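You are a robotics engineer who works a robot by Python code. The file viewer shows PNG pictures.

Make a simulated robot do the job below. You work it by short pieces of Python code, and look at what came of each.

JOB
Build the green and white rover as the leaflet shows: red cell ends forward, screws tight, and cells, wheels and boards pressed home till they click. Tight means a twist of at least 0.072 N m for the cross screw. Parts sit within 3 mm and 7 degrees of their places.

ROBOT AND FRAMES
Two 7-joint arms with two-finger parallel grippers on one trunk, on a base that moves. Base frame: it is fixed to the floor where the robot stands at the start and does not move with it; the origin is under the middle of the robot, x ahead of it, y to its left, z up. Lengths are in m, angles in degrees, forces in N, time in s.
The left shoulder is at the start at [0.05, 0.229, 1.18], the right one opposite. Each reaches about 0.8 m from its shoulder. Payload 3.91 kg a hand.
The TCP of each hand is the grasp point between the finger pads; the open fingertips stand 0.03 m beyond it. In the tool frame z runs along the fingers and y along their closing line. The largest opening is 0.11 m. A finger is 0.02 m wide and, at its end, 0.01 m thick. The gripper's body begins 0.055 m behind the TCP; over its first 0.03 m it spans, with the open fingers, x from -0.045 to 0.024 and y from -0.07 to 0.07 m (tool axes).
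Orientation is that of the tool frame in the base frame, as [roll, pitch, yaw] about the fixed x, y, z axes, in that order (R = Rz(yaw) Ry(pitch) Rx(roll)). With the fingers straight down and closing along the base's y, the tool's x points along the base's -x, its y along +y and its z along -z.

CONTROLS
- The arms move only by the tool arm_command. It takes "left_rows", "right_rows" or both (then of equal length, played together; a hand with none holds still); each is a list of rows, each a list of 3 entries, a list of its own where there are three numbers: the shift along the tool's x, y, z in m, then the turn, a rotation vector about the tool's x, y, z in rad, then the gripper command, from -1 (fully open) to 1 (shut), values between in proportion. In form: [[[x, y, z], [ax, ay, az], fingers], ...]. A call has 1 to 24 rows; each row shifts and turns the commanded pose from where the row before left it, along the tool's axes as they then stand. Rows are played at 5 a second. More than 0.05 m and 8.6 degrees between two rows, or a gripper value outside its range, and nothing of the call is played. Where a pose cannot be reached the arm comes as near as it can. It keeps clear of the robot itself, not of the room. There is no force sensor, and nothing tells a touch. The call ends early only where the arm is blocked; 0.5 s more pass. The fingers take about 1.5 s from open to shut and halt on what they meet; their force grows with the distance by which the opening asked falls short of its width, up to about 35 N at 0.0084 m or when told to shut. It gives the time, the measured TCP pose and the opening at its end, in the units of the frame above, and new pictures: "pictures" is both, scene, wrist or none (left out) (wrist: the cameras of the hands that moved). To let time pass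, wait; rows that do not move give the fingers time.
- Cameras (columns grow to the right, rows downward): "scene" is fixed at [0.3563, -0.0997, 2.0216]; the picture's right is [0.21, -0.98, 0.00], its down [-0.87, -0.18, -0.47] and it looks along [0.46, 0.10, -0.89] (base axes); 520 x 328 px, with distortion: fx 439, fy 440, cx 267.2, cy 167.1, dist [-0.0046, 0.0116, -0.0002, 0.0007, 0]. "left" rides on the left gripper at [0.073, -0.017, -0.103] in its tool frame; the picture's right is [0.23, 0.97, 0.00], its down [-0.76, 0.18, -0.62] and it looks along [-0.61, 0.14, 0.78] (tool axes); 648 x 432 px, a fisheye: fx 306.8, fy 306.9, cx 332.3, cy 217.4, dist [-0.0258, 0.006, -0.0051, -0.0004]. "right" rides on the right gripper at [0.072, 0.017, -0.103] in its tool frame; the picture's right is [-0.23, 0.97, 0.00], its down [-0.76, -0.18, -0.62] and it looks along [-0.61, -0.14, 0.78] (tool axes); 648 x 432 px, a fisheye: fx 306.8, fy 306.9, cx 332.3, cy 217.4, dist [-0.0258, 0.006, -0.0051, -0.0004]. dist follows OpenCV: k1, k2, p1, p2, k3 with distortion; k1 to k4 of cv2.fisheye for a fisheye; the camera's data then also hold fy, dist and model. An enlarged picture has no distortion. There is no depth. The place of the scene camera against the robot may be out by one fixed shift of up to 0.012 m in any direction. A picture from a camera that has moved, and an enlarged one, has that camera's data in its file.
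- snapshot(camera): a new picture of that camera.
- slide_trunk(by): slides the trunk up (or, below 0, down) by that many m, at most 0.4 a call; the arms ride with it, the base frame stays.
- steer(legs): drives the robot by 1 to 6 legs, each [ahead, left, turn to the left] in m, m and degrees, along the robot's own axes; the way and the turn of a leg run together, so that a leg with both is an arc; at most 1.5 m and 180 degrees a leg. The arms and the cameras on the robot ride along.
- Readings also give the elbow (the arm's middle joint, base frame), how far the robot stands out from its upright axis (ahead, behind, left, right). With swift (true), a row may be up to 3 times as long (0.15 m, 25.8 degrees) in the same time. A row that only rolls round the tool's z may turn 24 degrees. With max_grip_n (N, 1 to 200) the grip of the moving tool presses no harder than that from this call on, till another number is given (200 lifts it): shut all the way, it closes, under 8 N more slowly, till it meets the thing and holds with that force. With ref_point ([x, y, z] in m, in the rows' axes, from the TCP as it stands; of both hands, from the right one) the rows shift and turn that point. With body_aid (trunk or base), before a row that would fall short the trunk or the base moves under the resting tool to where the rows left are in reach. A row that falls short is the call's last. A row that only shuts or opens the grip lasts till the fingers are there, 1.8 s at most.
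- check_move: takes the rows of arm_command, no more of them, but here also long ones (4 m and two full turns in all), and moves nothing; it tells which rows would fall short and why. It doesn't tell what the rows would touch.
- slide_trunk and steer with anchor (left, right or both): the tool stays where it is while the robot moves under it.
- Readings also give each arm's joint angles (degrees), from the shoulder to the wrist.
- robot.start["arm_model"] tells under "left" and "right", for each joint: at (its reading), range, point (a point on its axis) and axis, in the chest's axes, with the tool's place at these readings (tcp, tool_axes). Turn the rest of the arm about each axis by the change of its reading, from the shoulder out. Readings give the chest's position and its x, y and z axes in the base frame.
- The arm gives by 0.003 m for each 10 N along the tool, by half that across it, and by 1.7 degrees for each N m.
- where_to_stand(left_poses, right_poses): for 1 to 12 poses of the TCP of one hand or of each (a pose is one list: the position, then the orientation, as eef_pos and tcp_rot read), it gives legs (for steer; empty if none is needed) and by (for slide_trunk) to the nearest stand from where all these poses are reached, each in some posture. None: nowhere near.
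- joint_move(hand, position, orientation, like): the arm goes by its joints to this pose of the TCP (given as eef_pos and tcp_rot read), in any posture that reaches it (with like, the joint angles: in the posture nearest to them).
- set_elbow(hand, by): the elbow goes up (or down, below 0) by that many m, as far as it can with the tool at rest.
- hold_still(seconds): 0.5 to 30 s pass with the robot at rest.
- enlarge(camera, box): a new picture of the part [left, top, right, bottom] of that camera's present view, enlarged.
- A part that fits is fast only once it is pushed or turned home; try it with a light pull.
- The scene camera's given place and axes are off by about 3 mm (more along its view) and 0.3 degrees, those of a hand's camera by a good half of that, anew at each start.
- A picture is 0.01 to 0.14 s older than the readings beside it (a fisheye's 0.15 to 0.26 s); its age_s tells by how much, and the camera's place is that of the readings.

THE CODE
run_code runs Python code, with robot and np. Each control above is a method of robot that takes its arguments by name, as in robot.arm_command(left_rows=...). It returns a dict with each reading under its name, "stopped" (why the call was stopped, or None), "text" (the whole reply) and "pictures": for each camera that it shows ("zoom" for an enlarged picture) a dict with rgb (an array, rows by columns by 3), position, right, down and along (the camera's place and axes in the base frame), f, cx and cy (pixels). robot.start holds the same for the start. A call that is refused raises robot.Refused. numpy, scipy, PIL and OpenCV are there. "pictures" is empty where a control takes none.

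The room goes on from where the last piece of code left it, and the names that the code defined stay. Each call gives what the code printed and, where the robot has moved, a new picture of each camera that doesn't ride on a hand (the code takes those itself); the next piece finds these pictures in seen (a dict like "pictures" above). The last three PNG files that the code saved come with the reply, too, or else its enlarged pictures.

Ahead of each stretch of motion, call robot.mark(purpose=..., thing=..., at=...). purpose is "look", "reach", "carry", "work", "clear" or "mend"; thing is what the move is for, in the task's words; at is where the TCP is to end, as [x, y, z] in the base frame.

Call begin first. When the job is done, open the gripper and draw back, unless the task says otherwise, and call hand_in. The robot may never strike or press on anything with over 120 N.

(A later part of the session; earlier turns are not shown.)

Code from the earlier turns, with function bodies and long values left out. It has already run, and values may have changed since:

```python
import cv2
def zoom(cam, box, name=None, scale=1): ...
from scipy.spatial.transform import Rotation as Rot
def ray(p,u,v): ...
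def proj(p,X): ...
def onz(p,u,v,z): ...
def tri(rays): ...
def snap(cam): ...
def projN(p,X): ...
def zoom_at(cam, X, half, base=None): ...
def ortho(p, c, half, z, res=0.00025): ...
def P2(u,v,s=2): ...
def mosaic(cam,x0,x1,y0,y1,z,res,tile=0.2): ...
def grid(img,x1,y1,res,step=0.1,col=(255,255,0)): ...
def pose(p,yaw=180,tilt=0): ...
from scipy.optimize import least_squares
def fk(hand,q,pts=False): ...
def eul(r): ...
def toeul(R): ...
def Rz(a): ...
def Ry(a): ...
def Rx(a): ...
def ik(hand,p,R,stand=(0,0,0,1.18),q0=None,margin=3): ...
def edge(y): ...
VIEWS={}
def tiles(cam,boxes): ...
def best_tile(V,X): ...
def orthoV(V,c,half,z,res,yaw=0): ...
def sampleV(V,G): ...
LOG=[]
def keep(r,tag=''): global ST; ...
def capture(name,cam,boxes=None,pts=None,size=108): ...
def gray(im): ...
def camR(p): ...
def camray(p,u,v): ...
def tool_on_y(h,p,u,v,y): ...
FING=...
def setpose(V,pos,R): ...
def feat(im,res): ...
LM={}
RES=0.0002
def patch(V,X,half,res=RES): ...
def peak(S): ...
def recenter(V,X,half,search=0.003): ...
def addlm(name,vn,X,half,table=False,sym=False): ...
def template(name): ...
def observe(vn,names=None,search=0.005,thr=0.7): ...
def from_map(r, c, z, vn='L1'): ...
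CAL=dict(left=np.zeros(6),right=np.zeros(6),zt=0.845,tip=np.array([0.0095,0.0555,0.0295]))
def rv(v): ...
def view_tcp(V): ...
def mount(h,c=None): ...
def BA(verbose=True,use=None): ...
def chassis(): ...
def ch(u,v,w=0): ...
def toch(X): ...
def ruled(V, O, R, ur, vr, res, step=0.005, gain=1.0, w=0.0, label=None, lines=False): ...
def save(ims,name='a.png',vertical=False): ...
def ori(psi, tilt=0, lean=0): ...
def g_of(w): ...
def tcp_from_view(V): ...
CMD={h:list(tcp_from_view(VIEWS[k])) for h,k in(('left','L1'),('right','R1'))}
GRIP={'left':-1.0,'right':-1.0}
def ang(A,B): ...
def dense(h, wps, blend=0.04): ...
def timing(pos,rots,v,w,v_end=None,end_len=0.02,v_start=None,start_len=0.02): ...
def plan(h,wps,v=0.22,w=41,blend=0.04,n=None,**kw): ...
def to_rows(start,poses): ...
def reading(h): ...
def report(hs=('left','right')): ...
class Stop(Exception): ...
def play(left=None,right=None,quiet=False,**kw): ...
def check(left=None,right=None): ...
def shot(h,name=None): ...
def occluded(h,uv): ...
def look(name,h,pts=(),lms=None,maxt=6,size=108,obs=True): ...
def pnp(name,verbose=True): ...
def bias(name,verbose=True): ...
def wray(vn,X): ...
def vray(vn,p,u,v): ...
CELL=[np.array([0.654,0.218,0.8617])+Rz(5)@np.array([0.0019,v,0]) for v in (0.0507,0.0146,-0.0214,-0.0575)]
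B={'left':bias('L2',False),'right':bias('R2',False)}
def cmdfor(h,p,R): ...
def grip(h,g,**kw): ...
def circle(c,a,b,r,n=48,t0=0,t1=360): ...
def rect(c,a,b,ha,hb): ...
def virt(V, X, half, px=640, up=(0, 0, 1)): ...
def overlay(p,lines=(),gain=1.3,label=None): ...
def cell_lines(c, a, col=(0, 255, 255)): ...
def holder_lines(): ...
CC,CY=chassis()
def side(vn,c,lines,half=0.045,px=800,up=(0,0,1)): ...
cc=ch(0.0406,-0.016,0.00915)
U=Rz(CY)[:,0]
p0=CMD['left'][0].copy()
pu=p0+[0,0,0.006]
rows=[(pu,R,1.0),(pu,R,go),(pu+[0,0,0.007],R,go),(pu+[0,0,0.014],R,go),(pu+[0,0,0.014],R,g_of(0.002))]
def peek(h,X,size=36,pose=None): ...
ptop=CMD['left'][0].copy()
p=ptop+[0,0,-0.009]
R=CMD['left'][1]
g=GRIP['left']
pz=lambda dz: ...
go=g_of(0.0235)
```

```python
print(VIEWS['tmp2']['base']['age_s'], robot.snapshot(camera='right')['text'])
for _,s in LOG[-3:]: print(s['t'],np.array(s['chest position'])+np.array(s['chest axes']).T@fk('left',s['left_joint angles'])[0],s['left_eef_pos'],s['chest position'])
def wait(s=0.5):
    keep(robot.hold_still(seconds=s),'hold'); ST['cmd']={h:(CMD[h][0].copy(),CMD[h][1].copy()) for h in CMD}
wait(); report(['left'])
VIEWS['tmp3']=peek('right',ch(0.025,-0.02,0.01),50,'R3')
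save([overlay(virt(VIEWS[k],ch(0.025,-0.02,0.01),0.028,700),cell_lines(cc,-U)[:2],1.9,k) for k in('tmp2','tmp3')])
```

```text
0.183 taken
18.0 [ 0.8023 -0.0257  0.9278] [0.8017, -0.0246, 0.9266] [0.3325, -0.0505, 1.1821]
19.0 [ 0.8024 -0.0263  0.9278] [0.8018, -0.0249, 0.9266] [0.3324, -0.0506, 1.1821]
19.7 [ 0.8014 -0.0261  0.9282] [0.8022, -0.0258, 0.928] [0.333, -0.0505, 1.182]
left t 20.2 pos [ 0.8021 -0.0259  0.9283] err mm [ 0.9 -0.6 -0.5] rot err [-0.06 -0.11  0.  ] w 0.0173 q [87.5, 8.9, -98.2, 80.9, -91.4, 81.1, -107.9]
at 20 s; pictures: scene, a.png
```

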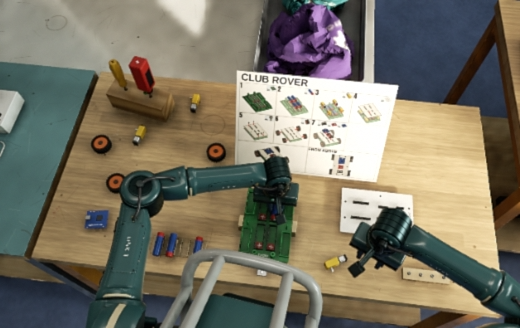

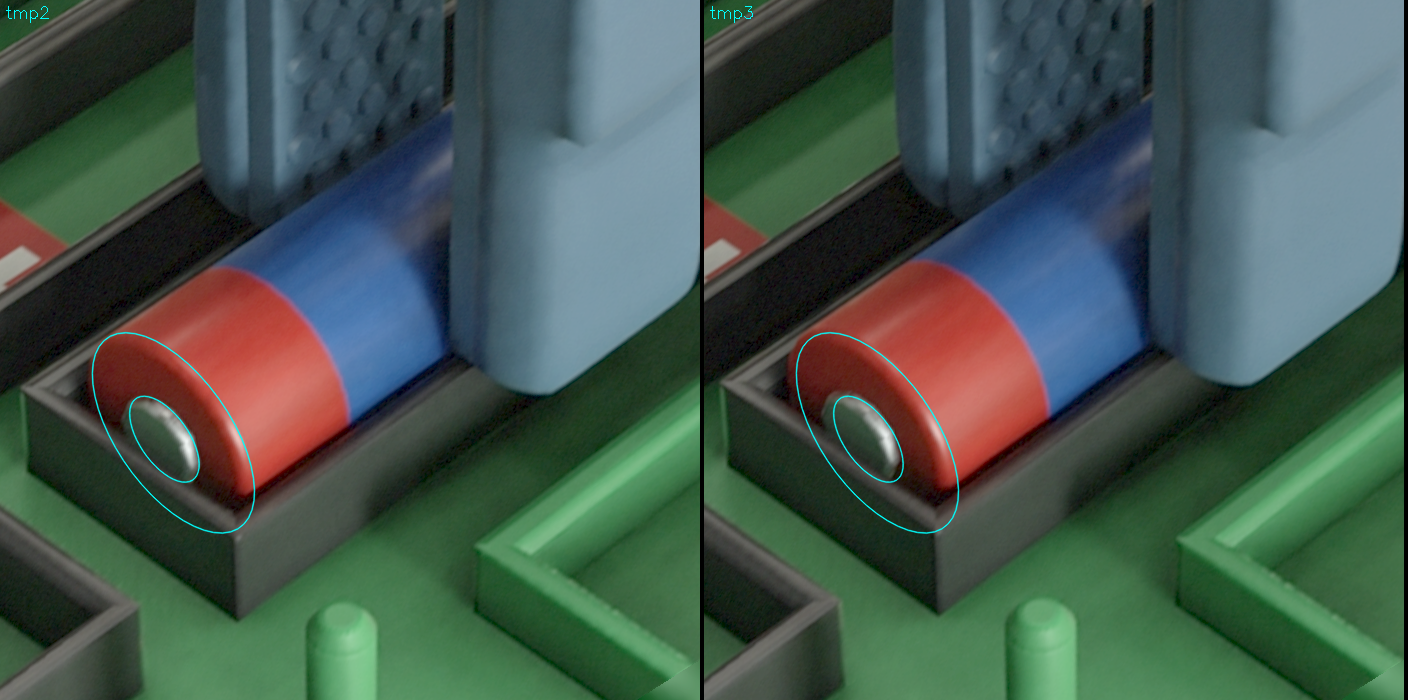

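```python
def settle(P,n=2): return list(P)+[P[-1]]*n
for k in ('L4','L5','R4','R5'):
    for L in LM.values(): L['obs'].pop(k,None)
R=CMD['left'][1]
GZ=0.0304
B['left']=(np.array([0.0008,0.0,0.0]),rv(np.radians([-0.07,0,0.05])))
pg,Rg=cmdfor('left',CELL[1]+[0,0,GZ],ori(5.05))
robot.mark(purpose='clear',thing='cell',at=pz(0.03).tolist())
play([(pz(-0.0135),R,1.0),(pz(-0.0135),R,go)],max_grip_n=15)
robot.mark(purpose='reach',thing='cell',at=pg.tolist())
play(plan('left',[(pz(0.035),),(pg+[0,0,0.075],Rg),(pg,)],v_start=0.08,v_end=0.06,start_len=0.01,end_len=0.015,blend=[0.03,0.05]))
grip('left',1.0)
wait()
look('L6','left',[CELL[1]-0.028*U],lms=['k1','k2','k3','ctl','sc2'],maxt=3); pnp('L6')
p,R=tcp_from_view(VIEWS['L6']); print('cell in hand',R.T@(CELL[1]-p))
save([side('L6',CELL[1]-0.02*U,cell_lines(CELL[1],-U),0.03,600,up=(1,0,0))])
```

```text
left t 20.9 pos [ 0.802  -0.0263  0.9275] err mm [ 0.8 -1.   1.2] rot err [-0.06 -0.11 -0.1 ] w 0.0233 q [87.4, 8.9, -98.2, 80.8, -91.5, 81.0, -108.0]
left t 24.1 pos [0.6535 0.234  0.8931] err mm [-0.3  1.3  1. ] rot err [-0.05 -0.2  -0.  ] w 0.0233 q [85.7, 65.0, -105.7, 126.3, -103.6, 75.3, -117.0]
left t 25.1 pos [0.6535 0.2336 0.8932] err mm [-0.3  0.9  1.1] rot err [-0.05 -0.2  -0.  ] w 0.0172 q [85.7, 65.0, -105.7, 126.3, -103.6, 75.3, -116.9]
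L6 seen {'k1': (1.0, [-0.0, -0.7]), 'k2': (0.95, [0.2, 1.3]), 'k3': (1.0, [-0.2, 2.2]), 'ctl': (0.82, [-0.0, 2.7])}
L6 n 4 dn [ 0.61 -0.3  -1.21] [-0.01 -0.   -0.03] err {'k1': 0.02, 'k2': 0.14, 'k3': 0.04, 'ctl': 0.09}
L6 tcp [0.6543 0.2328 0.8921] bias mm [ 0.46  0.08 -0.03] deg [-0.12 -0.22 -0.01]
cell in hand [-0.0002 -0.0001  0.0304]
at 26 s; pictures: scene, a.png
```

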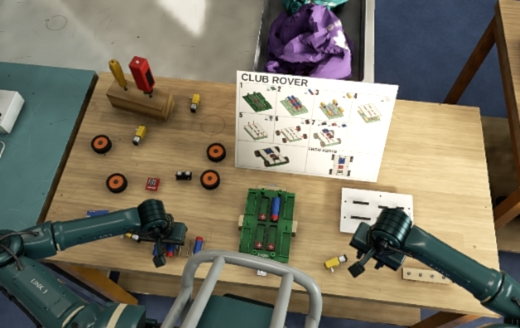

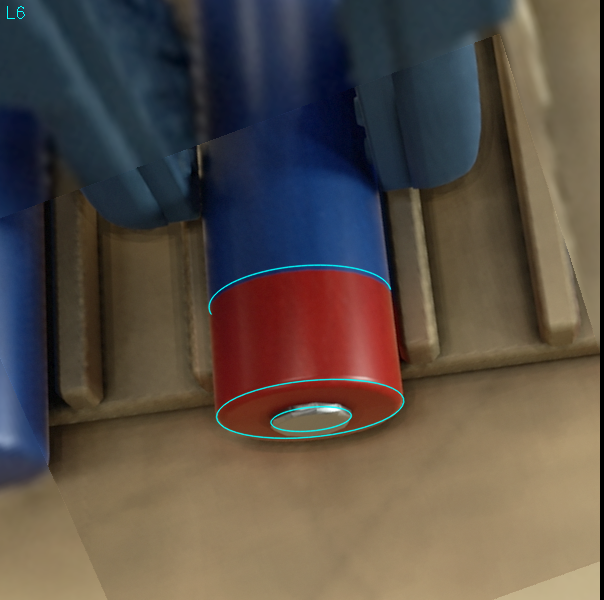

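```python
B['left']=(np.array([0.001,0.0,0.0]),rv(np.radians([-0.07,-0.1,0.03])))
hov,Rh=cmdfor('left',ch(0.0402,0.016,0.0235+GZ),ori(CY))
robot.mark(purpose='carry',thing='cell',at=hov.tolist())
p=CMD['left'][0]
play(settle(plan('left',[(p+[0,0,0.085],),(hov+[0,0,0.035],Rh),(hov,)],v_start=0.08,v_end=0.08,start_len=0.01,end_len=0.01,blend=[0.05,0.03])))
cc=ch(0.0406,0.016,0.0235)
look('L7','left',[ch(0.012,0.016,0.018),ch(-0.03,0.0,0.005)],lms=['d1','d2','sc2','w1','k1'],maxt=3); pnp('L7')
VIEWS['tmp']=peek('right',cc-0.015*U,50,'R3')
p,R=tcp_from_view(VIEWS['L7']); c=p+R@np.array([0,0,GZ]); print('cell in chassis',toch(c))
save([side('L7',ch(0.015,0.008,0.015),cell_lines(c,R[:,0])+holder_lines(),0.035,700,up=(1,0,0)),side('tmp',c-0.015*U,cell_lines(c,R[:,0])+holder_lines(),0.035,700)])
```

```text
left t 28.5 pos [0.7988 0.0084 0.9416] err mm [-0.   1.3  1.2] rot err [ 0.03 -0.09 -0.1 ] w 0.0172 q [88.6, 14.8, -97.4, 85.8, -90.9, 82.3, -109.1]
L7 seen {'d1': (0.92, [-0.1, -1.1]), 'd2': (0.99, [-0.2, -1.1]), 'sc2': (0.95, [-0.8, 1.0])}
L7 n 3 dn [ 0.77 -0.14 -1.06] [-0.   -0.01  0.02] err {'sc2': 0.07, 'd1': 0.12, 'd2': 0.06}
L7 tcp [0.7994 0.0076 0.9395] bias mm [ 0.55  0.47 -0.9 ] deg [ 0.01 -0.09 -0.01]
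cell in chassis [0.0398 0.0166 0.0226]
at 29 s; pictures: scene, a.png
```

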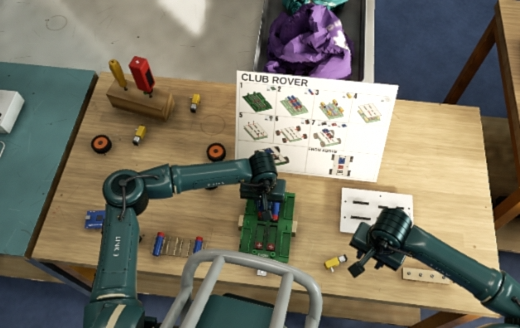

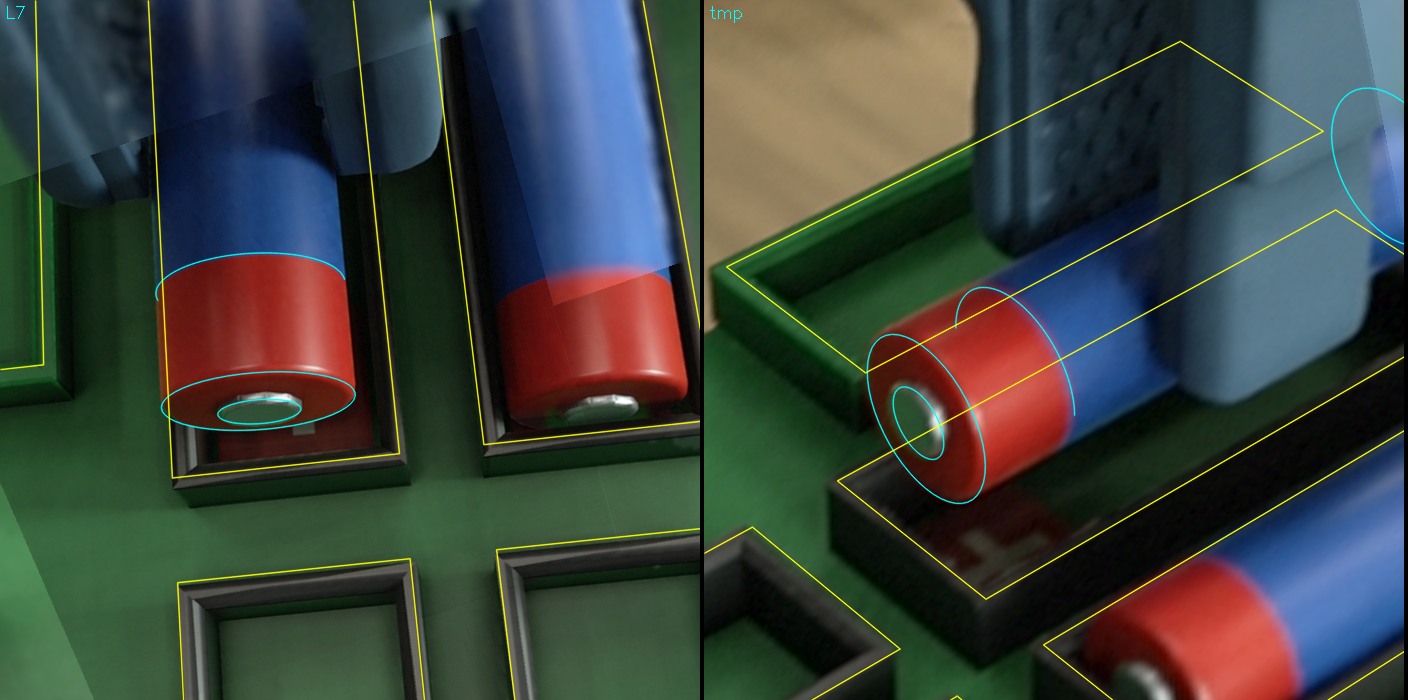

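```python
for k in ('xFL','xFR','xRL','xRR','pFL','pFR','pRL','front'): LM[k]['live']=False
CC0=CC.copy(); CC=ch(-0.00045,-0.00025,0)
def press_cell(u,v,psi,vn,GZ):
    B['left']=bias(vn,False)
    at=lambda w: cmdfor('left',ch(u,v,w+GZ),ori(psi))
    p,R=at(0.00915)
    robot.mark(purpose='work',thing='cell',at=p.tolist())
    P=plan('left',[at(0.017),at(0.0085)],v=0.035,blend=0.003)
    P+=[(at(w)[0],R,1.0) for w in (0.0055,0.003,0.0022,0.0022,0.0022)]
    play(P,max_grip_n=30)
    X=ch(u-0.015,v,0.01); a=peek('right',X,50,'R3')
    play([(at(w)[0],R,1.0) for w in (0.0055,0.009,0.011,0.0128,0.0128,0.0128)])
    b=peek('right',X,50,'R3')
    c=ch(u,v,0.00915)
    save([overlay(virt(V,X,0.028,640),cell_lines(c,-U)[:2]+holder_lines(),1.9,k) for k,V in(('pressed',a),('pulled',b))])
    return at
at=press_cell(0.0406,0.016,CY,'L7',GZ)
```

```text
left t 30.4 pos [0.7978 0.0068 0.9285] err mm [-1.5  0.4  8.5] rot err [ 0.02 -0.19 -0.14] w 0.0171 q [87.2, 14.3, -98.1, 84.9, -92.0, 81.0, -109.3]
left t 31.7 pos [0.7988 0.0061 0.9325] err mm [-0.5 -0.3  1.9] rot err [ 0.12 -0.18 -0.14] w 0.0171 q [87.7, 14.5, -97.9, 85.3, -91.7, 81.6, -109.1]
at 32 s; pictures: scene, a.png
```

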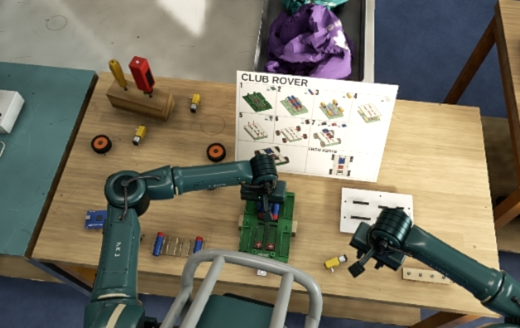

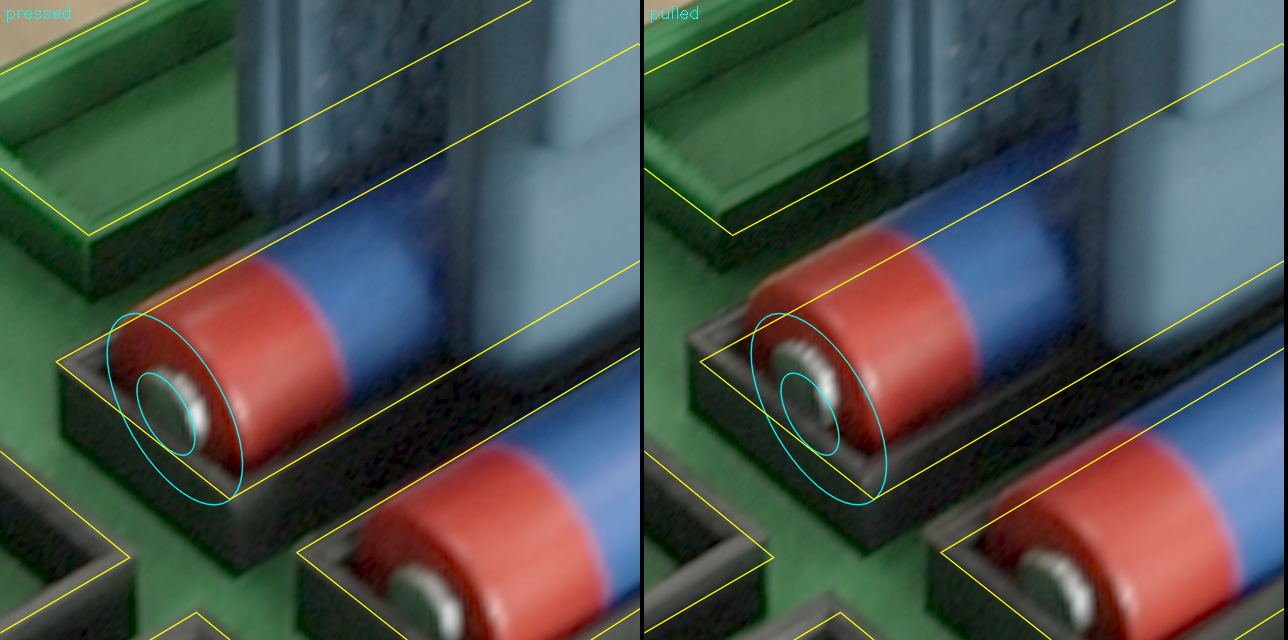

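```python
def peek(h,X,size=44,pose=None):
    base=snap(h); V=dict(cam=h,base=base,z=[],state=dict(ST)); setpose(V,base['position'],camR(base))
    if pose is None:
        p,R=view_tcp(V); t,Rm=mount(h); pos,Rc=p+R@t,R@Rm
    else: pos,Rc=VIEWS[pose]['pos'],VIEWS[pose]['R']
    setpose(V,pos,Rc)
    for x in np.atleast_2d(X):
        uv=projN(base,x); s=size
        for _ in range(3):
            u=int(np.clip(uv[0]-s/2,0,648-s)); v=int(np.clip(uv[1]-s/2,0,432-s))
            t_=tiles(h,[[u,v,u+s,v+s]]); V['z']+=t_
            if t_[0]['f']>900: break
            s=int(s*0.7)
    setpose(V,pos,Rc); return V
def release(at,go):
    p,R=at(0.0095)
    robot.mark(purpose='clear',thing='cell',at=p.tolist())
    play([(at(0.011)[0],R,1.0),(p,R,1.0),(p,R,go)],quiet=True,max_grip_n=15)
release(at,go)
B['left']=bias('L6',False)
pg,Rg=cmdfor('left',CELL[3]+[0,0,GZ],ori(5.05))
robot.mark(purpose='reach',thing='cell',at=pg.tolist())
p=CMD['left'][0]
play(plan('left',[(p+[0,0,0.048],),(pg+[0,0,0.075],Rg),(pg,)],v_start=0.08,v_end=0.06,start_len=0.01,end_len=0.015,blend=[0.03,0.05]))
grip('left',1.0)
B['left']=(np.array([0.0005,0.0003,-0.0005]),np.eye(3))
hov,Rh=cmdfor('left',ch(-0.0406,-0.016,0.0235+GZ),ori(CY+180))
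p=CMD['left'][0]; up=p+[0,0,0.085]; top=hov+[0,0,0.04]
def carry_turn(w): return settle(plan('left',[(p+[0,0,0.03],),(up,ori(25)),((up+top)/2+[0,0,0.005],ori(95)),(top,Rh),(hov,)],w=w,v_start=0.08,v_end=0.08,start_len=0.01,end_len=0.01,blend=[0.01,0.04,0.03,0.02]))
P=carry_turn(90); print(len(P),check(P)['text'])
robot.mark(purpose='carry',thing='cell',at=hov.tolist())
try: play(P)
except robot.Refused as e:
    print('refused',e); play(carry_turn(41))
save([shot('left')['rgb'],shot('right')['rgb']])
```

```text
left t 35.7 pos [0.6607 0.1617 0.895 ] err mm [0.3 0.9 2.9] rot err [-0.02 -0.21 -0.16] w 0.0233 q [86.8, 50.9, -106.0, 125.6, -102.8, 76.5, -103.7]
left t 36.6 pos [0.6612 0.1598 0.8929] err mm [ 0.8 -1.   0.8] rot err [-0.02 -0.21 -0.16] w 0.0171 q [86.6, 50.8, -106.0, 125.5, -102.9, 76.4, -103.7]
17 every row is in reach
refused row 3 steps farther than a row can; nothing moved
left t 42.9 pos [ 0.7209 -0.0314  0.9424] err mm [-0.3  1.1  1.5] rot err [-0.1  -0.01 -0.23] w 0.0171 q [90.2, 12.7, -99.3, 100.1, -91.3, 80.7, 87.1]
at 43 s; pictures: scene, a.png
```

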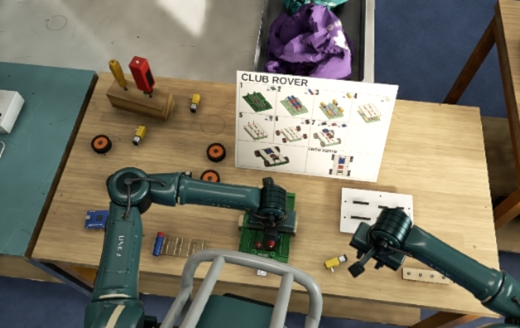

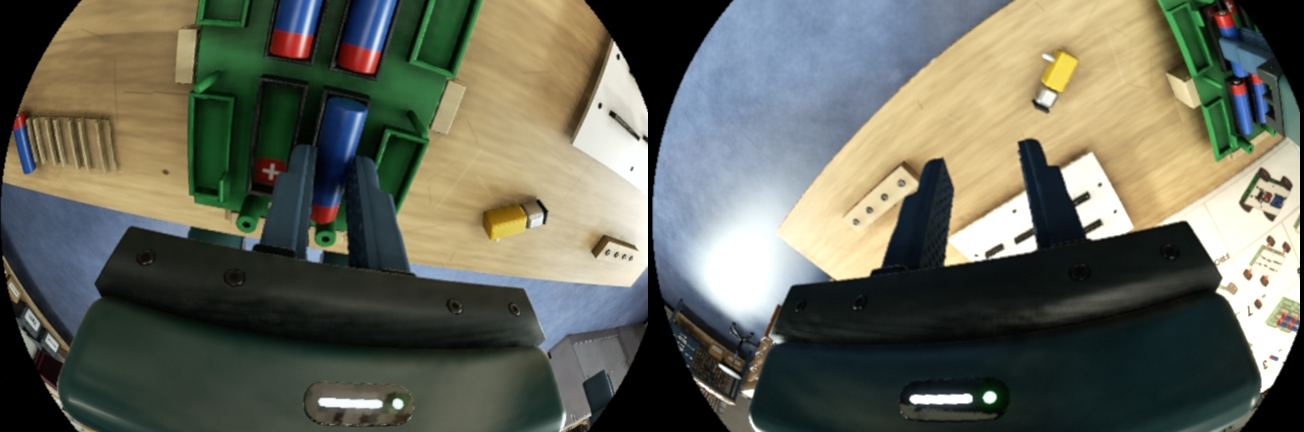

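```python
import inspect
_tmpl=template
def template(name):
    L=LM[name]
    return L['T'] if 'T' in L else _tmpl(name)
CHL={'xFL':(-0.0636,0.0151,0),'xFR':(-0.0636,-0.0169,0),'pFL':(-0.0891,0.024,0.0219),'pFR':(-0.0891,-0.024,0.0219),'pRL':(0.0891,0.024,0.0219),'pRR':(0.0891,-0.024,0.0219)}
CHL['front']=tuple(Rz(CY).T@(LM['front']['X']-CC0))
CHT={k:template(k if k!='pRR' else 'pRL') for k in CHL}
def fit_chassis(vns,names=None,update=True,search=0.002,thr=0.8):
    global CC,CY
    A=[];Bm=[];info={}
    for vn in vns:
        V=VIEWS[vn]
        for k in (names or CHL):
            X=ch(*CHL[k]); ok=False
            for p in V['z']:
                uv=projN(p,X); H,W=p['rgb'].shape[:2]
                if 10<uv[0]<W-10 and 10<uv[1]<H-10: ok=True
            if not ok: continue
            T=CHT[k]; m=int(search/RES); half=T.shape[0]*RES/2
            sc,i,j=peak(cv2.matchTemplate(feat(patch(V,X,half+m*RES),RES),T,cv2.TM_CCOEFF_NORMED))
            if sc>thr:
                d=np.array([-(i-m)*RES,-(j-m)*RES,0]); A.append(CHL[k][:2]); Bm.append((Rz(CY).T@d)[:2]); info[vn+k]=(round(sc,2),np.round(Bm[-1]*1000,2).tolist())
    print('chassis marks',info)
    if A and update:
        A=np.array(A);Bm=np.array(Bm); J=np.vstack([[[1,0,-a[1]],[0,1,a[0]]] for a in A]+[[[0,0,0.00015/0.002]]]); x=np.linalg.lstsq(J,np.r_[Bm.ravel(),0],rcond=None)[0]
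        CC=ch(x[0],x[1],0); CY+=np.degrees(x[2]); print('chassis',CC,round(CY,3))
src=inspect.getsource(BA) if False else None
def BA(verbose=True,use=None):
    vns=[v for v in VIEWS if (use is None or v in use) and sum(v in L['obs'] for L in LM.values())>0]
    lns=[n for n in LM if sum(v in vns for v in LM[n]['obs'])>=2]
    nv=len(vns); x0=np.r_[CAL['left'],CAL['right'],CAL['zt'],CAL['tip'],np.concatenate([VIEWS[v].get('dn',np.zeros(6)) for v in vns]),np.concatenate([LM[n]['X'] for n in lns])]
    O=[(vns.index(v),lns.index(n),LM[n]['obs'][v][0]) for n in lns for v in LM[n]['obs'] if v in vns]
    iv=np.array([o[0] for o in O]); il=np.array([o[1] for o in O]); D=np.array([o[2] for o in O])
    tab=np.array([LM[n]['table'] for n in lns])
    base=[VIEWS[v]['given'] if VIEWS[v]['cam']=='scene' else view_tcp(VIEWS[v]) for v in vns]
    bp=np.array([b[0] for b in base]); bR=np.array([b[1] for b in base]); cam=np.array([VIEWS[v]['cam'] for v in vns])
    sig=np.array([np.array([.008]*3+[.005]*3) if VIEWS[v]['cam']=='scene' else np.array([.0006]*3+[.0007]*3)*VIEWS[v].get('sig',1) for v in vns])
    def poses(x):
        dn=x[16:16+6*nv].reshape(-1,6); P=bp+dn[:,:3]; Rs=Rot.from_rotvec(dn[:,3:]).as_matrix()@bR
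        for h,c in(('left',x[0:6]),('right',x[6:12])):
            t,Rm=mount(h,c); m=cam==h; P[m]+=Rs[m]@t; Rs[m]=Rs[m]@Rm
        return P,Rs
    def f(x):
        P,Rs=poses(x); X=x[16+6*nv:].reshape(-1,3)
        d=np.einsum('nji,nj->ni',Rs[iv],X[il]-P[iv]); dist=np.linalg.norm(d,axis=1,keepdims=True)
        e=(d/dist-D)*dist/np.hypot(0.0001,0.0002*dist)
        en=np.linalg.norm(e,axis=1,keepdims=True); e=e/np.sqrt(1+(en/3)**2)**0.5
        out=[e.ravel(),(X[tab,2]-x[12])/0.0001,x[:12]/np.array([.0015]*3+[.003]*3+[.0015]*3+[.003]*3),(x[16:16+6*nv].reshape(-1,6)/sig).ravel(),(x[13:16]-np.array([0.0097,0.0555,0.0297]))/np.array([.0005,.0007,.0007])]
        for h,c in (('left',x[0:6]),('right',x[6:12])):
            t,Rm=mount(h,c)
            for dd,(a,b) in FING[h]:
                Y=np.array([np.sign(a)*x[13],np.sign(b)*x[14],x[15]]); out.append(np.cross(Rm@dd,Y-t)/0.0003)
        return np.concatenate(out)
    s=least_squares(f,x0,x_scale=0.001,method='lm')
    x=s.x; CAL['left']=x[:6];CAL['right']=x[6:12];CAL['zt']=x[12];CAL['tip']=x[13:16]
    P,Rs=poses(x)
    for k,v in enumerate(vns):
        V=VIEWS[v]; V['dn']=x[16+6*k:22+6*k]; setpose(V,P[k],Rs[k])
    for k,n in enumerate(lns): LM[n]['X']=x[16+6*nv+3*k:19+6*nv+3*k].copy()
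    X=x[16+6*nv:].reshape(-1,3); d=np.einsum('nji,nj->ni',Rs[iv],X[il]-P[iv]); err=np.linalg.norm(np.cross(d,D),axis=1)*1000
    sd=np.sqrt(np.diag(np.linalg.inv(s.jac.T@s.jac)))
    if verbose:
        for h,i in (('left',0),('right',6)): print(h,'mm',np.round(x[i:i+3]*1000,2),'deg',np.round(np.degrees(x[i+3:i+6]),3),'sd',np.round(sd[i:i+3]*1000,2))
        print('zt %.4f +-%.4f'%(x[12],sd[12]),'tip',x[13:16],'rms mm %.2f'%np.sqrt(np.mean(err**2)),'worst',[(vns[iv[k]],lns[il[k]],round(float(err[k]),2)) for k in np.argsort(-err)[:4]])
        if verbose>1:
            for k,v in enumerate(vns): print(' ',v,np.round(VIEWS[v]['dn'][:3]*1000,2),np.round(np.degrees(VIEWS[v]['dn'][3:]),3),int((iv==k).sum()))
for k in ('L2','R2','L3'): VIEWS[k]['sig']=2.5
LM['k2']['obs'].pop('L0',None)
look('L8','left',[ch(-0.012,-0.016,0.018),ch(-0.075,0.02,0.01),ch(-0.089,-0.02,0.022)],lms=['d1','d2','d4','sc2','k1'],maxt=4)
BA(2); bias('L8')
CC[2]=chassis()[0][2]
fit_chassis(['L8'],['xFL','pFL','pFR'])
p,R=tcp_from_view(VIEWS['L8']); c=p+R@np.array([0,0,GZ]); print('cell in chassis',toch(c))
VIEWS['tmp']=peek('right',c+0.015*U,44,'R3')
save([side('L8',ch(-0.02,-0.008,0.015),cell_lines(c,-R[:,0])+holder_lines(),0.035,700,up=(-1,0,0)),side('tmp',c,cell_lines(c,-R[:,0])+holder_lines(),0.04,700)])
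```

```text
L8 seen {'d2': (0.98, [-2.1, -1.7]), 'sc2': (0.93, [-2.6, 0.9]), 'k1': (1.0, [-2.9, 0.6])}
left mm [0.18 0.31 0.  ] deg [-0.075 -0.054 -0.047] sd [0.34 0.2  0.7 ]
right mm [ 0.38 -0.46 -0.56] deg [-0.011 -0.099  0.268] sd [0.37 0.22 0.72]
zt 0.8494 +-0.0008 tip [0.0097 0.0559 0.0298] rms mm 0.08 worst [('S0', 'ctl', 0.26), ('R1', 'k2', 0.25), ('S0', 'd3', 0.18), ('L0', 'k5', 0.17)]
  L0 [ 0.39 -0.38  0.14] [ 0.021 -0.012 -0.006] 7
  R0 [0.56 0.07 0.52] [ 0.011 -0.035 -0.017] 5
  S0 [-4.11 -2.62 -5.68] [0.168 0.214 0.068] 27
  L1 [-0.87  0.68  0.44] [-0.025  0.015 -0.008] 27
  R1 [-0.65 -0.16 -0.12] [-0.002  0.019 -0.001] 18
  L2 [-0.51  0.06  0.06] [0.079 0.    0.025] 6
  R2 [-0.19 -0.48 -1.02] [ 0.021  0.052 -0.022] 4
  L3 [-0.08  0.73  2.12] [-0.005 -0.006 -0.012] 4
  R3 [-0.08 -0.1  -0.21] [-0.002  0.007  0.006] 4
  L6 [ 0.2  -0.23 -0.32] [-0.007  0.002 -0.018] 4
  L7 [ 0.22  0.21 -0.21] [-0.001 -0.003  0.01 ] 3
  L8 [ 0.38 -0.13 -0.38] [0.004 0.007 0.024] 3
L8 tcp [ 0.7209 -0.0317  0.9412] bias mm [-0.31  0.79  0.22] deg [-0.12  0.04 -0.22]
chassis marks {'L8xFL': (0.92, [-0.36, 0.66]), 'L8pFL': (0.97, [-0.24, 0.74]), 'L8pFR': (0.97, [-0.81, 0.94])}
chassis [ 0.7602 -0.0121  0.8882] 4.889
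cell in chassis [-0.0409 -0.0162  0.0226]
at 43 s; pictures: a.png
```

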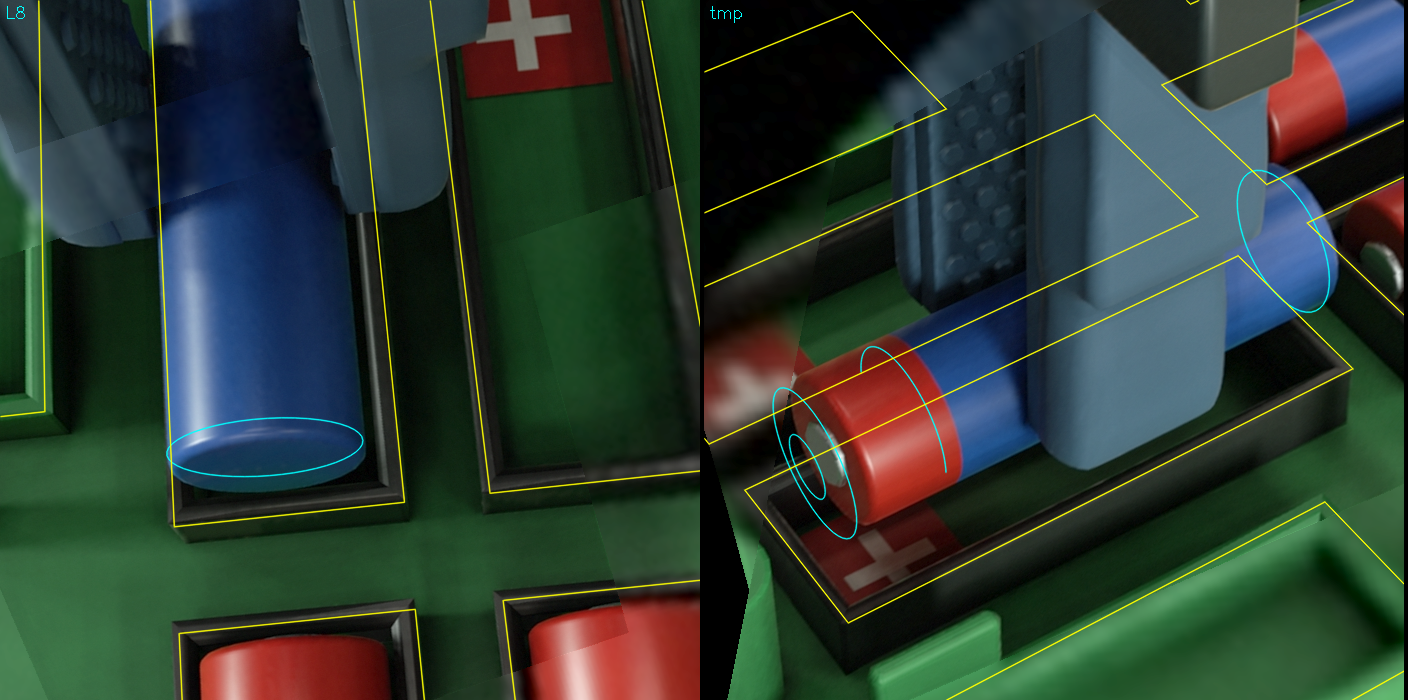

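```python
at=press_cell(-0.0422,-0.016,CY+180,'L8',GZ)
```

```text
left t 44.8 pos [ 0.7197 -0.0327  0.9268] err mm [-0.2 -0.3  6.2] rot err [-0.22  0.03 -0.31] w 0.0171 q [88.7, 12.4, -100.4, 99.8, -92.9, 79.6, 87.3]
left t 46.3 pos [ 0.7206 -0.0324  0.9306] err mm [ 0.7  0.  -0.6] rot err [-0.02  0.05 -0.11] w 0.0167 q [89.2, 12.3, -100.2, 99.9, -92.6, 80.1, 87.7]
at 46 s; pictures: scene, a.png
```

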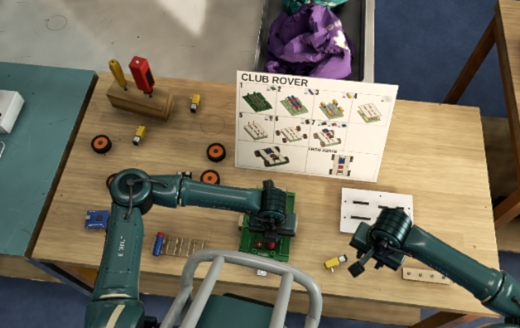

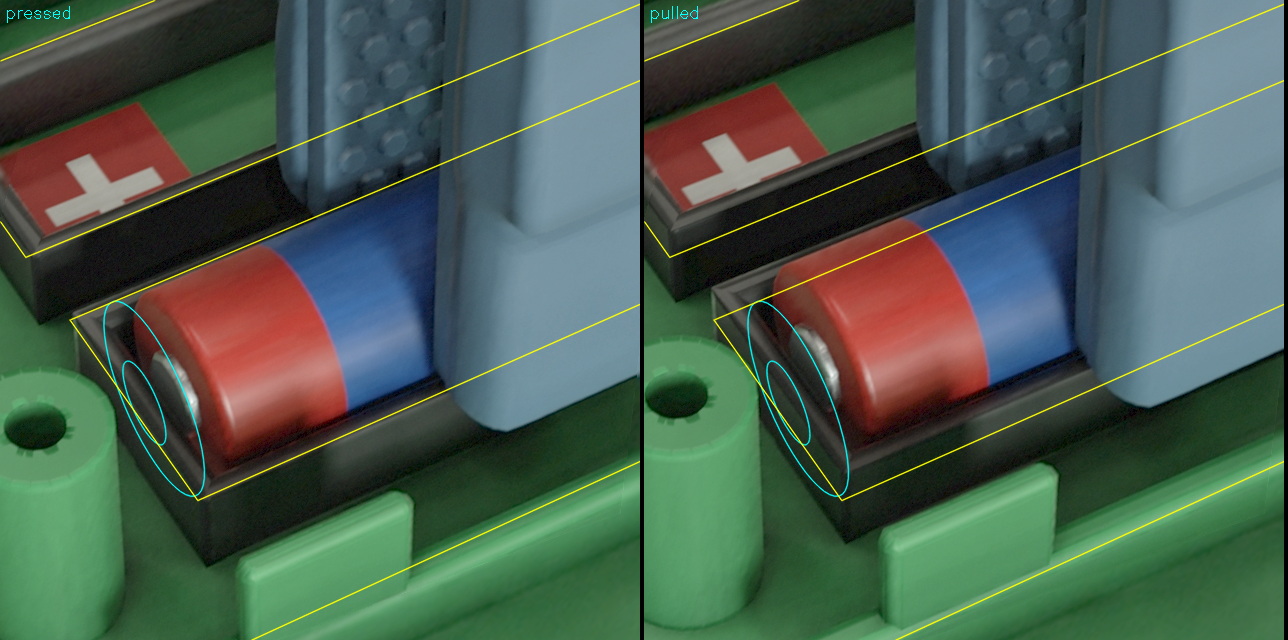

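```python
ZT=CAL['zt']
O=np.array([0.654,0.218,ZT+0.0133])
save([ruled(VIEWS[k],O,Rz(5),(-0.036,0.04),(0.035,0.065),0.00012,0.005,1.2,0.0,k) for k in('L2','L1','L8')],'a.png')
mA=np.array([0.66,0.357,ZT+0.022]); mB=np.array([0.702,-0.205,ZT+0.022])
save([ruled(VIEWS[k],mA,Rz(73),(-0.04,0.04),(-0.018,0.026),0.00012,0.005,1.2,0.0,k) for k in('L1','L2','S0','R1')],'b.png')
save([ruled(VIEWS[k],mB,Rz(124),(-0.04,0.04),(-0.018,0.026),0.00012,0.005,1.2,0.0,k) for k in('R1','R2','S0','L1')],'c.png')
```

```text
at 46 s; pictures: a.png, b.png, c.png
```

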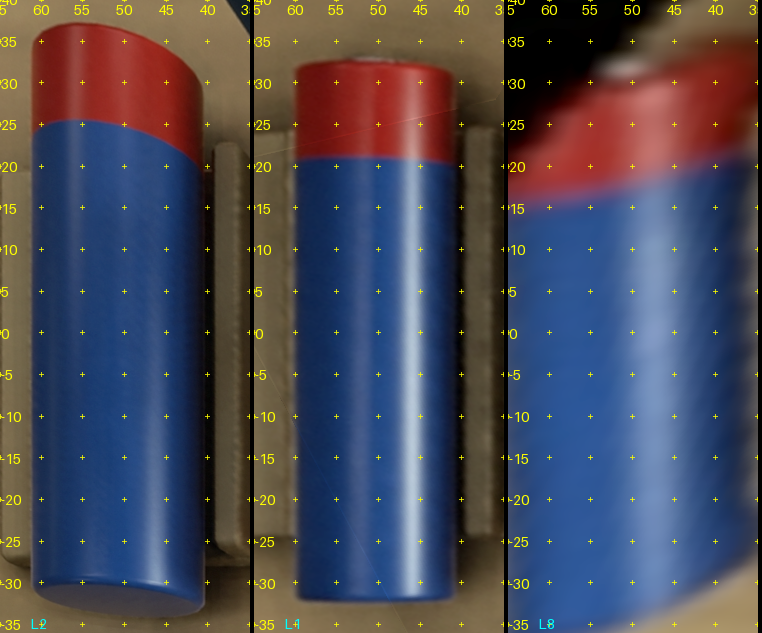

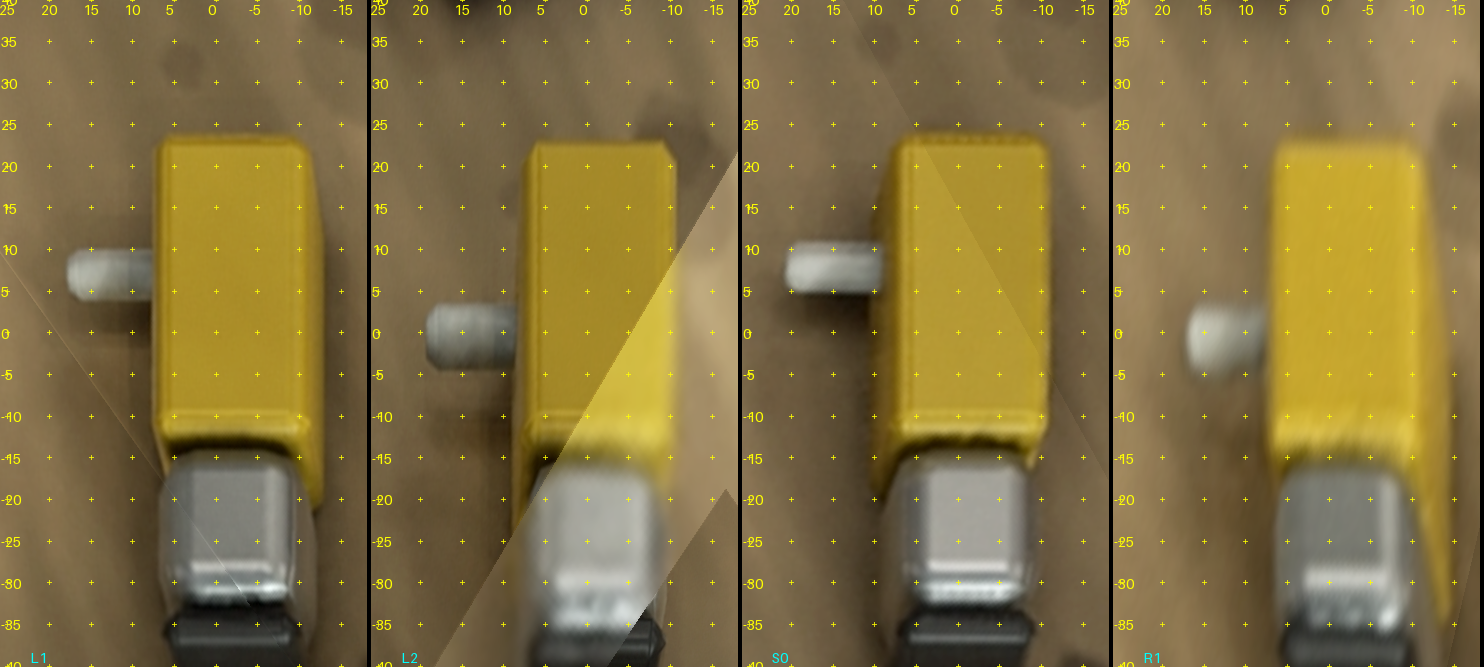

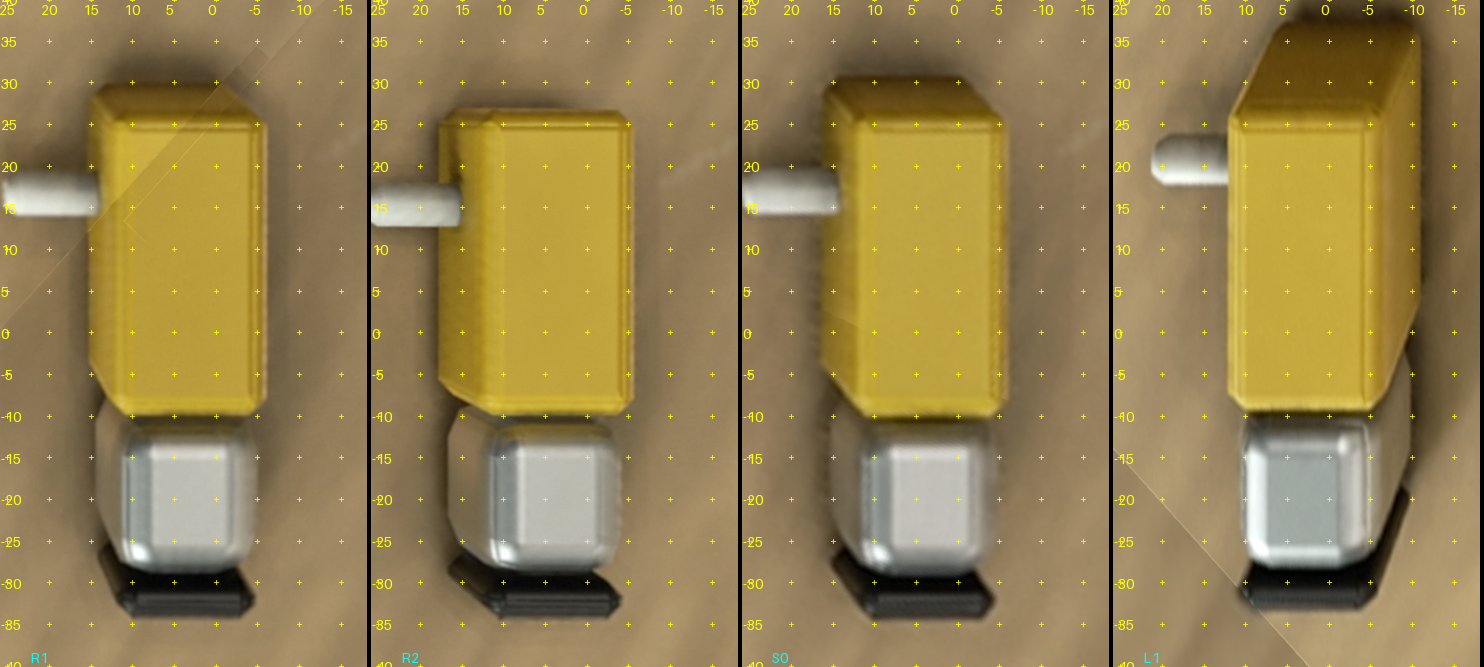

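```python
release(at,go)
c0=O+Rz(5)@np.array([0.0002,0.0502,0])
B['left']=(np.array([0.0,0.0004,0.0]),rv(np.radians([-0.1,0,-0.15])))
pg,Rg=cmdfor('left',c0+[0,0,GZ],ori(185.05))
robot.mark(purpose='reach',thing='cell',at=pg.tolist())
p=CMD['left'][0]
play(settle(plan('left',[(p+[0,0,0.048],),(pg+[0,0,0.075],Rg),(pg,)],v_start=0.08,v_end=0.06,start_len=0.01,end_len=0.015,blend=[0.03,0.05]),1))
grip('left',1.0)
hov,Rh=cmdfor('left',ch(-0.0406,0.016,0.0235+GZ),ori(CY))
p=CMD['left'][0]; up=p+[0,0,0.085]; top=hov+[0,0,0.04]
P=settle(plan('left',[(p+[0,0,0.03],),(up,ori(165)),((up+top)/2+[0,0,0.005],ori(95)),(top,Rh),(hov,)],v_start=0.08,v_end=0.08,start_len=0.01,end_len=0.01,blend=[0.01,0.04,0.03,0.02]))
robot.mark(purpose='carry',thing='cell',at=hov.tolist())
play(P)
look('L9','left',[ch(-0.07,0.016,0.018),ch(-0.089,-0.02,0.022)],lms=['d1','d2','d4','sc2','k1','k2'],maxt=4); pnp('L9')
fit_chassis(['L9'],['front','pFL','pFR'])
p,R=tcp_from_view(VIEWS['L9']); c=p+R@np.array([0,0,GZ]); print('cell in chassis',toch(c))
save([side('L9',ch(-0.062,0.008,0.015),cell_lines(c,R[:,0])+holder_lines(),0.035,700,up=(1,0,0))])
```

```text
left t 50.6 pos [0.6484 0.2671 0.895 ] err mm [-1.4 -0.5  1.9] rot err [-0.    0.01 -0.2 ] w 0.0238 q [86.5, 70.8, -107.0, 125.3, -103.1, 74.4, 56.3]
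left t 51.5 pos [0.6482 0.2673 0.8952] err mm [-1.6 -0.3  2.1] rot err [ 0.1   0.02 -0.1 ] w 0.0168 q [86.5, 70.8, -106.9, 125.3, -103.2, 74.5, 56.3]
left t 58.1 pos [0.718  0.0005 0.9439] err mm [-0.4  0.5  1.8] rot err [ 0.12 -0.18  0.26] w 0.0168 q [90.8, 18.5, -99.2, 104.9, -91.7, 81.3, -93.5]
L9 seen {'d1': (0.99, [1.0, -0.1]), 'd2': (0.99, [1.0, -0.2]), 'sc2': (0.95, [0.5, 0.9]), 'k1': (1.0, [0.3, 0.4]), 'k2': (0.99, [0.1, 0.9])}
L9 n 5 dn [-0.27 -0.26 -0.43] [ 0.    0.01 -0.04] err {'k1': 0.07, 'k2': 0.05, 'sc2': 0.28, 'd1': 0.04, 'd2': 0.06}
L9 tcp [0.7183 0.0001 0.9432] bias mm [-0.15  0.09  1.12] deg [ 0.09 -0.07  0.22]
chassis marks {'L9front': (0.98, [0.58, -1.03]), 'L9pFL': (0.98, [0.58, -1.14]), 'L9pFR': (0.98, [0.67, -0.96])}
chassis [ 0.7609 -0.0131  0.8882] 4.906
cell in chassis [-0.0413  0.0168  0.0246]
at 58 s; pictures: scene, a.png
```

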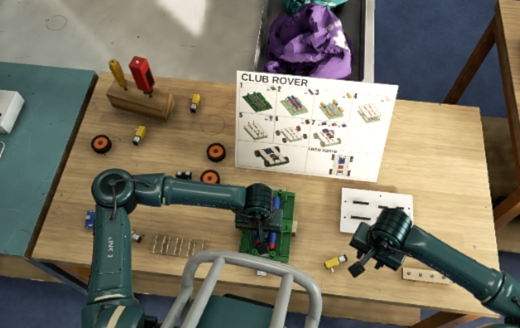

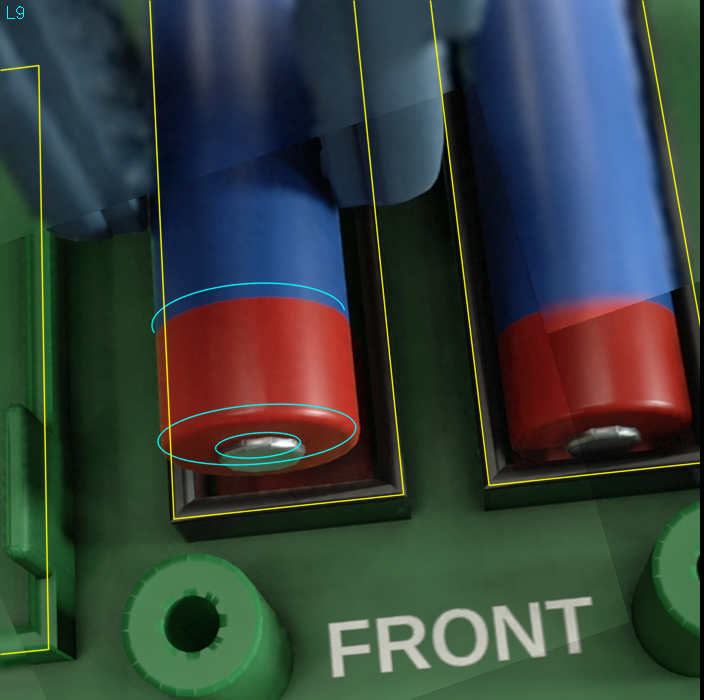

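```python
at=press_cell(-0.0402,0.016,CY,'L9',0.0318)
VIEWS['tmp']=peek('left',[ch(-0.07,0.016,0.01),ch(-0.07,-0.016,0.01)],80)
save([side('tmp',ch(-0.062,0.0,0.012),[],0.035,700,up=(1,0,0))],'b.png')
```

```text
left t 60.0 pos [ 0.7204 -0.0016  0.9293] err mm [ 0.7 -0.9  8.2] rot err [ 0.31 -0.26  0.12] w 0.0164 q [89.2, 18.1, -100.3, 104.0, -93.5, 80.1, -94.2]
left t 61.3 pos [ 0.7201 -0.0015  0.9323] err mm [ 0.4 -0.8  0.6] rot err [0.28 0.04 0.01] w 0.0164 q [89.6, 18.2, -100.0, 104.1, -92.9, 80.5, -94.3]
at 61 s; pictures: scene, a.png, b.png
```

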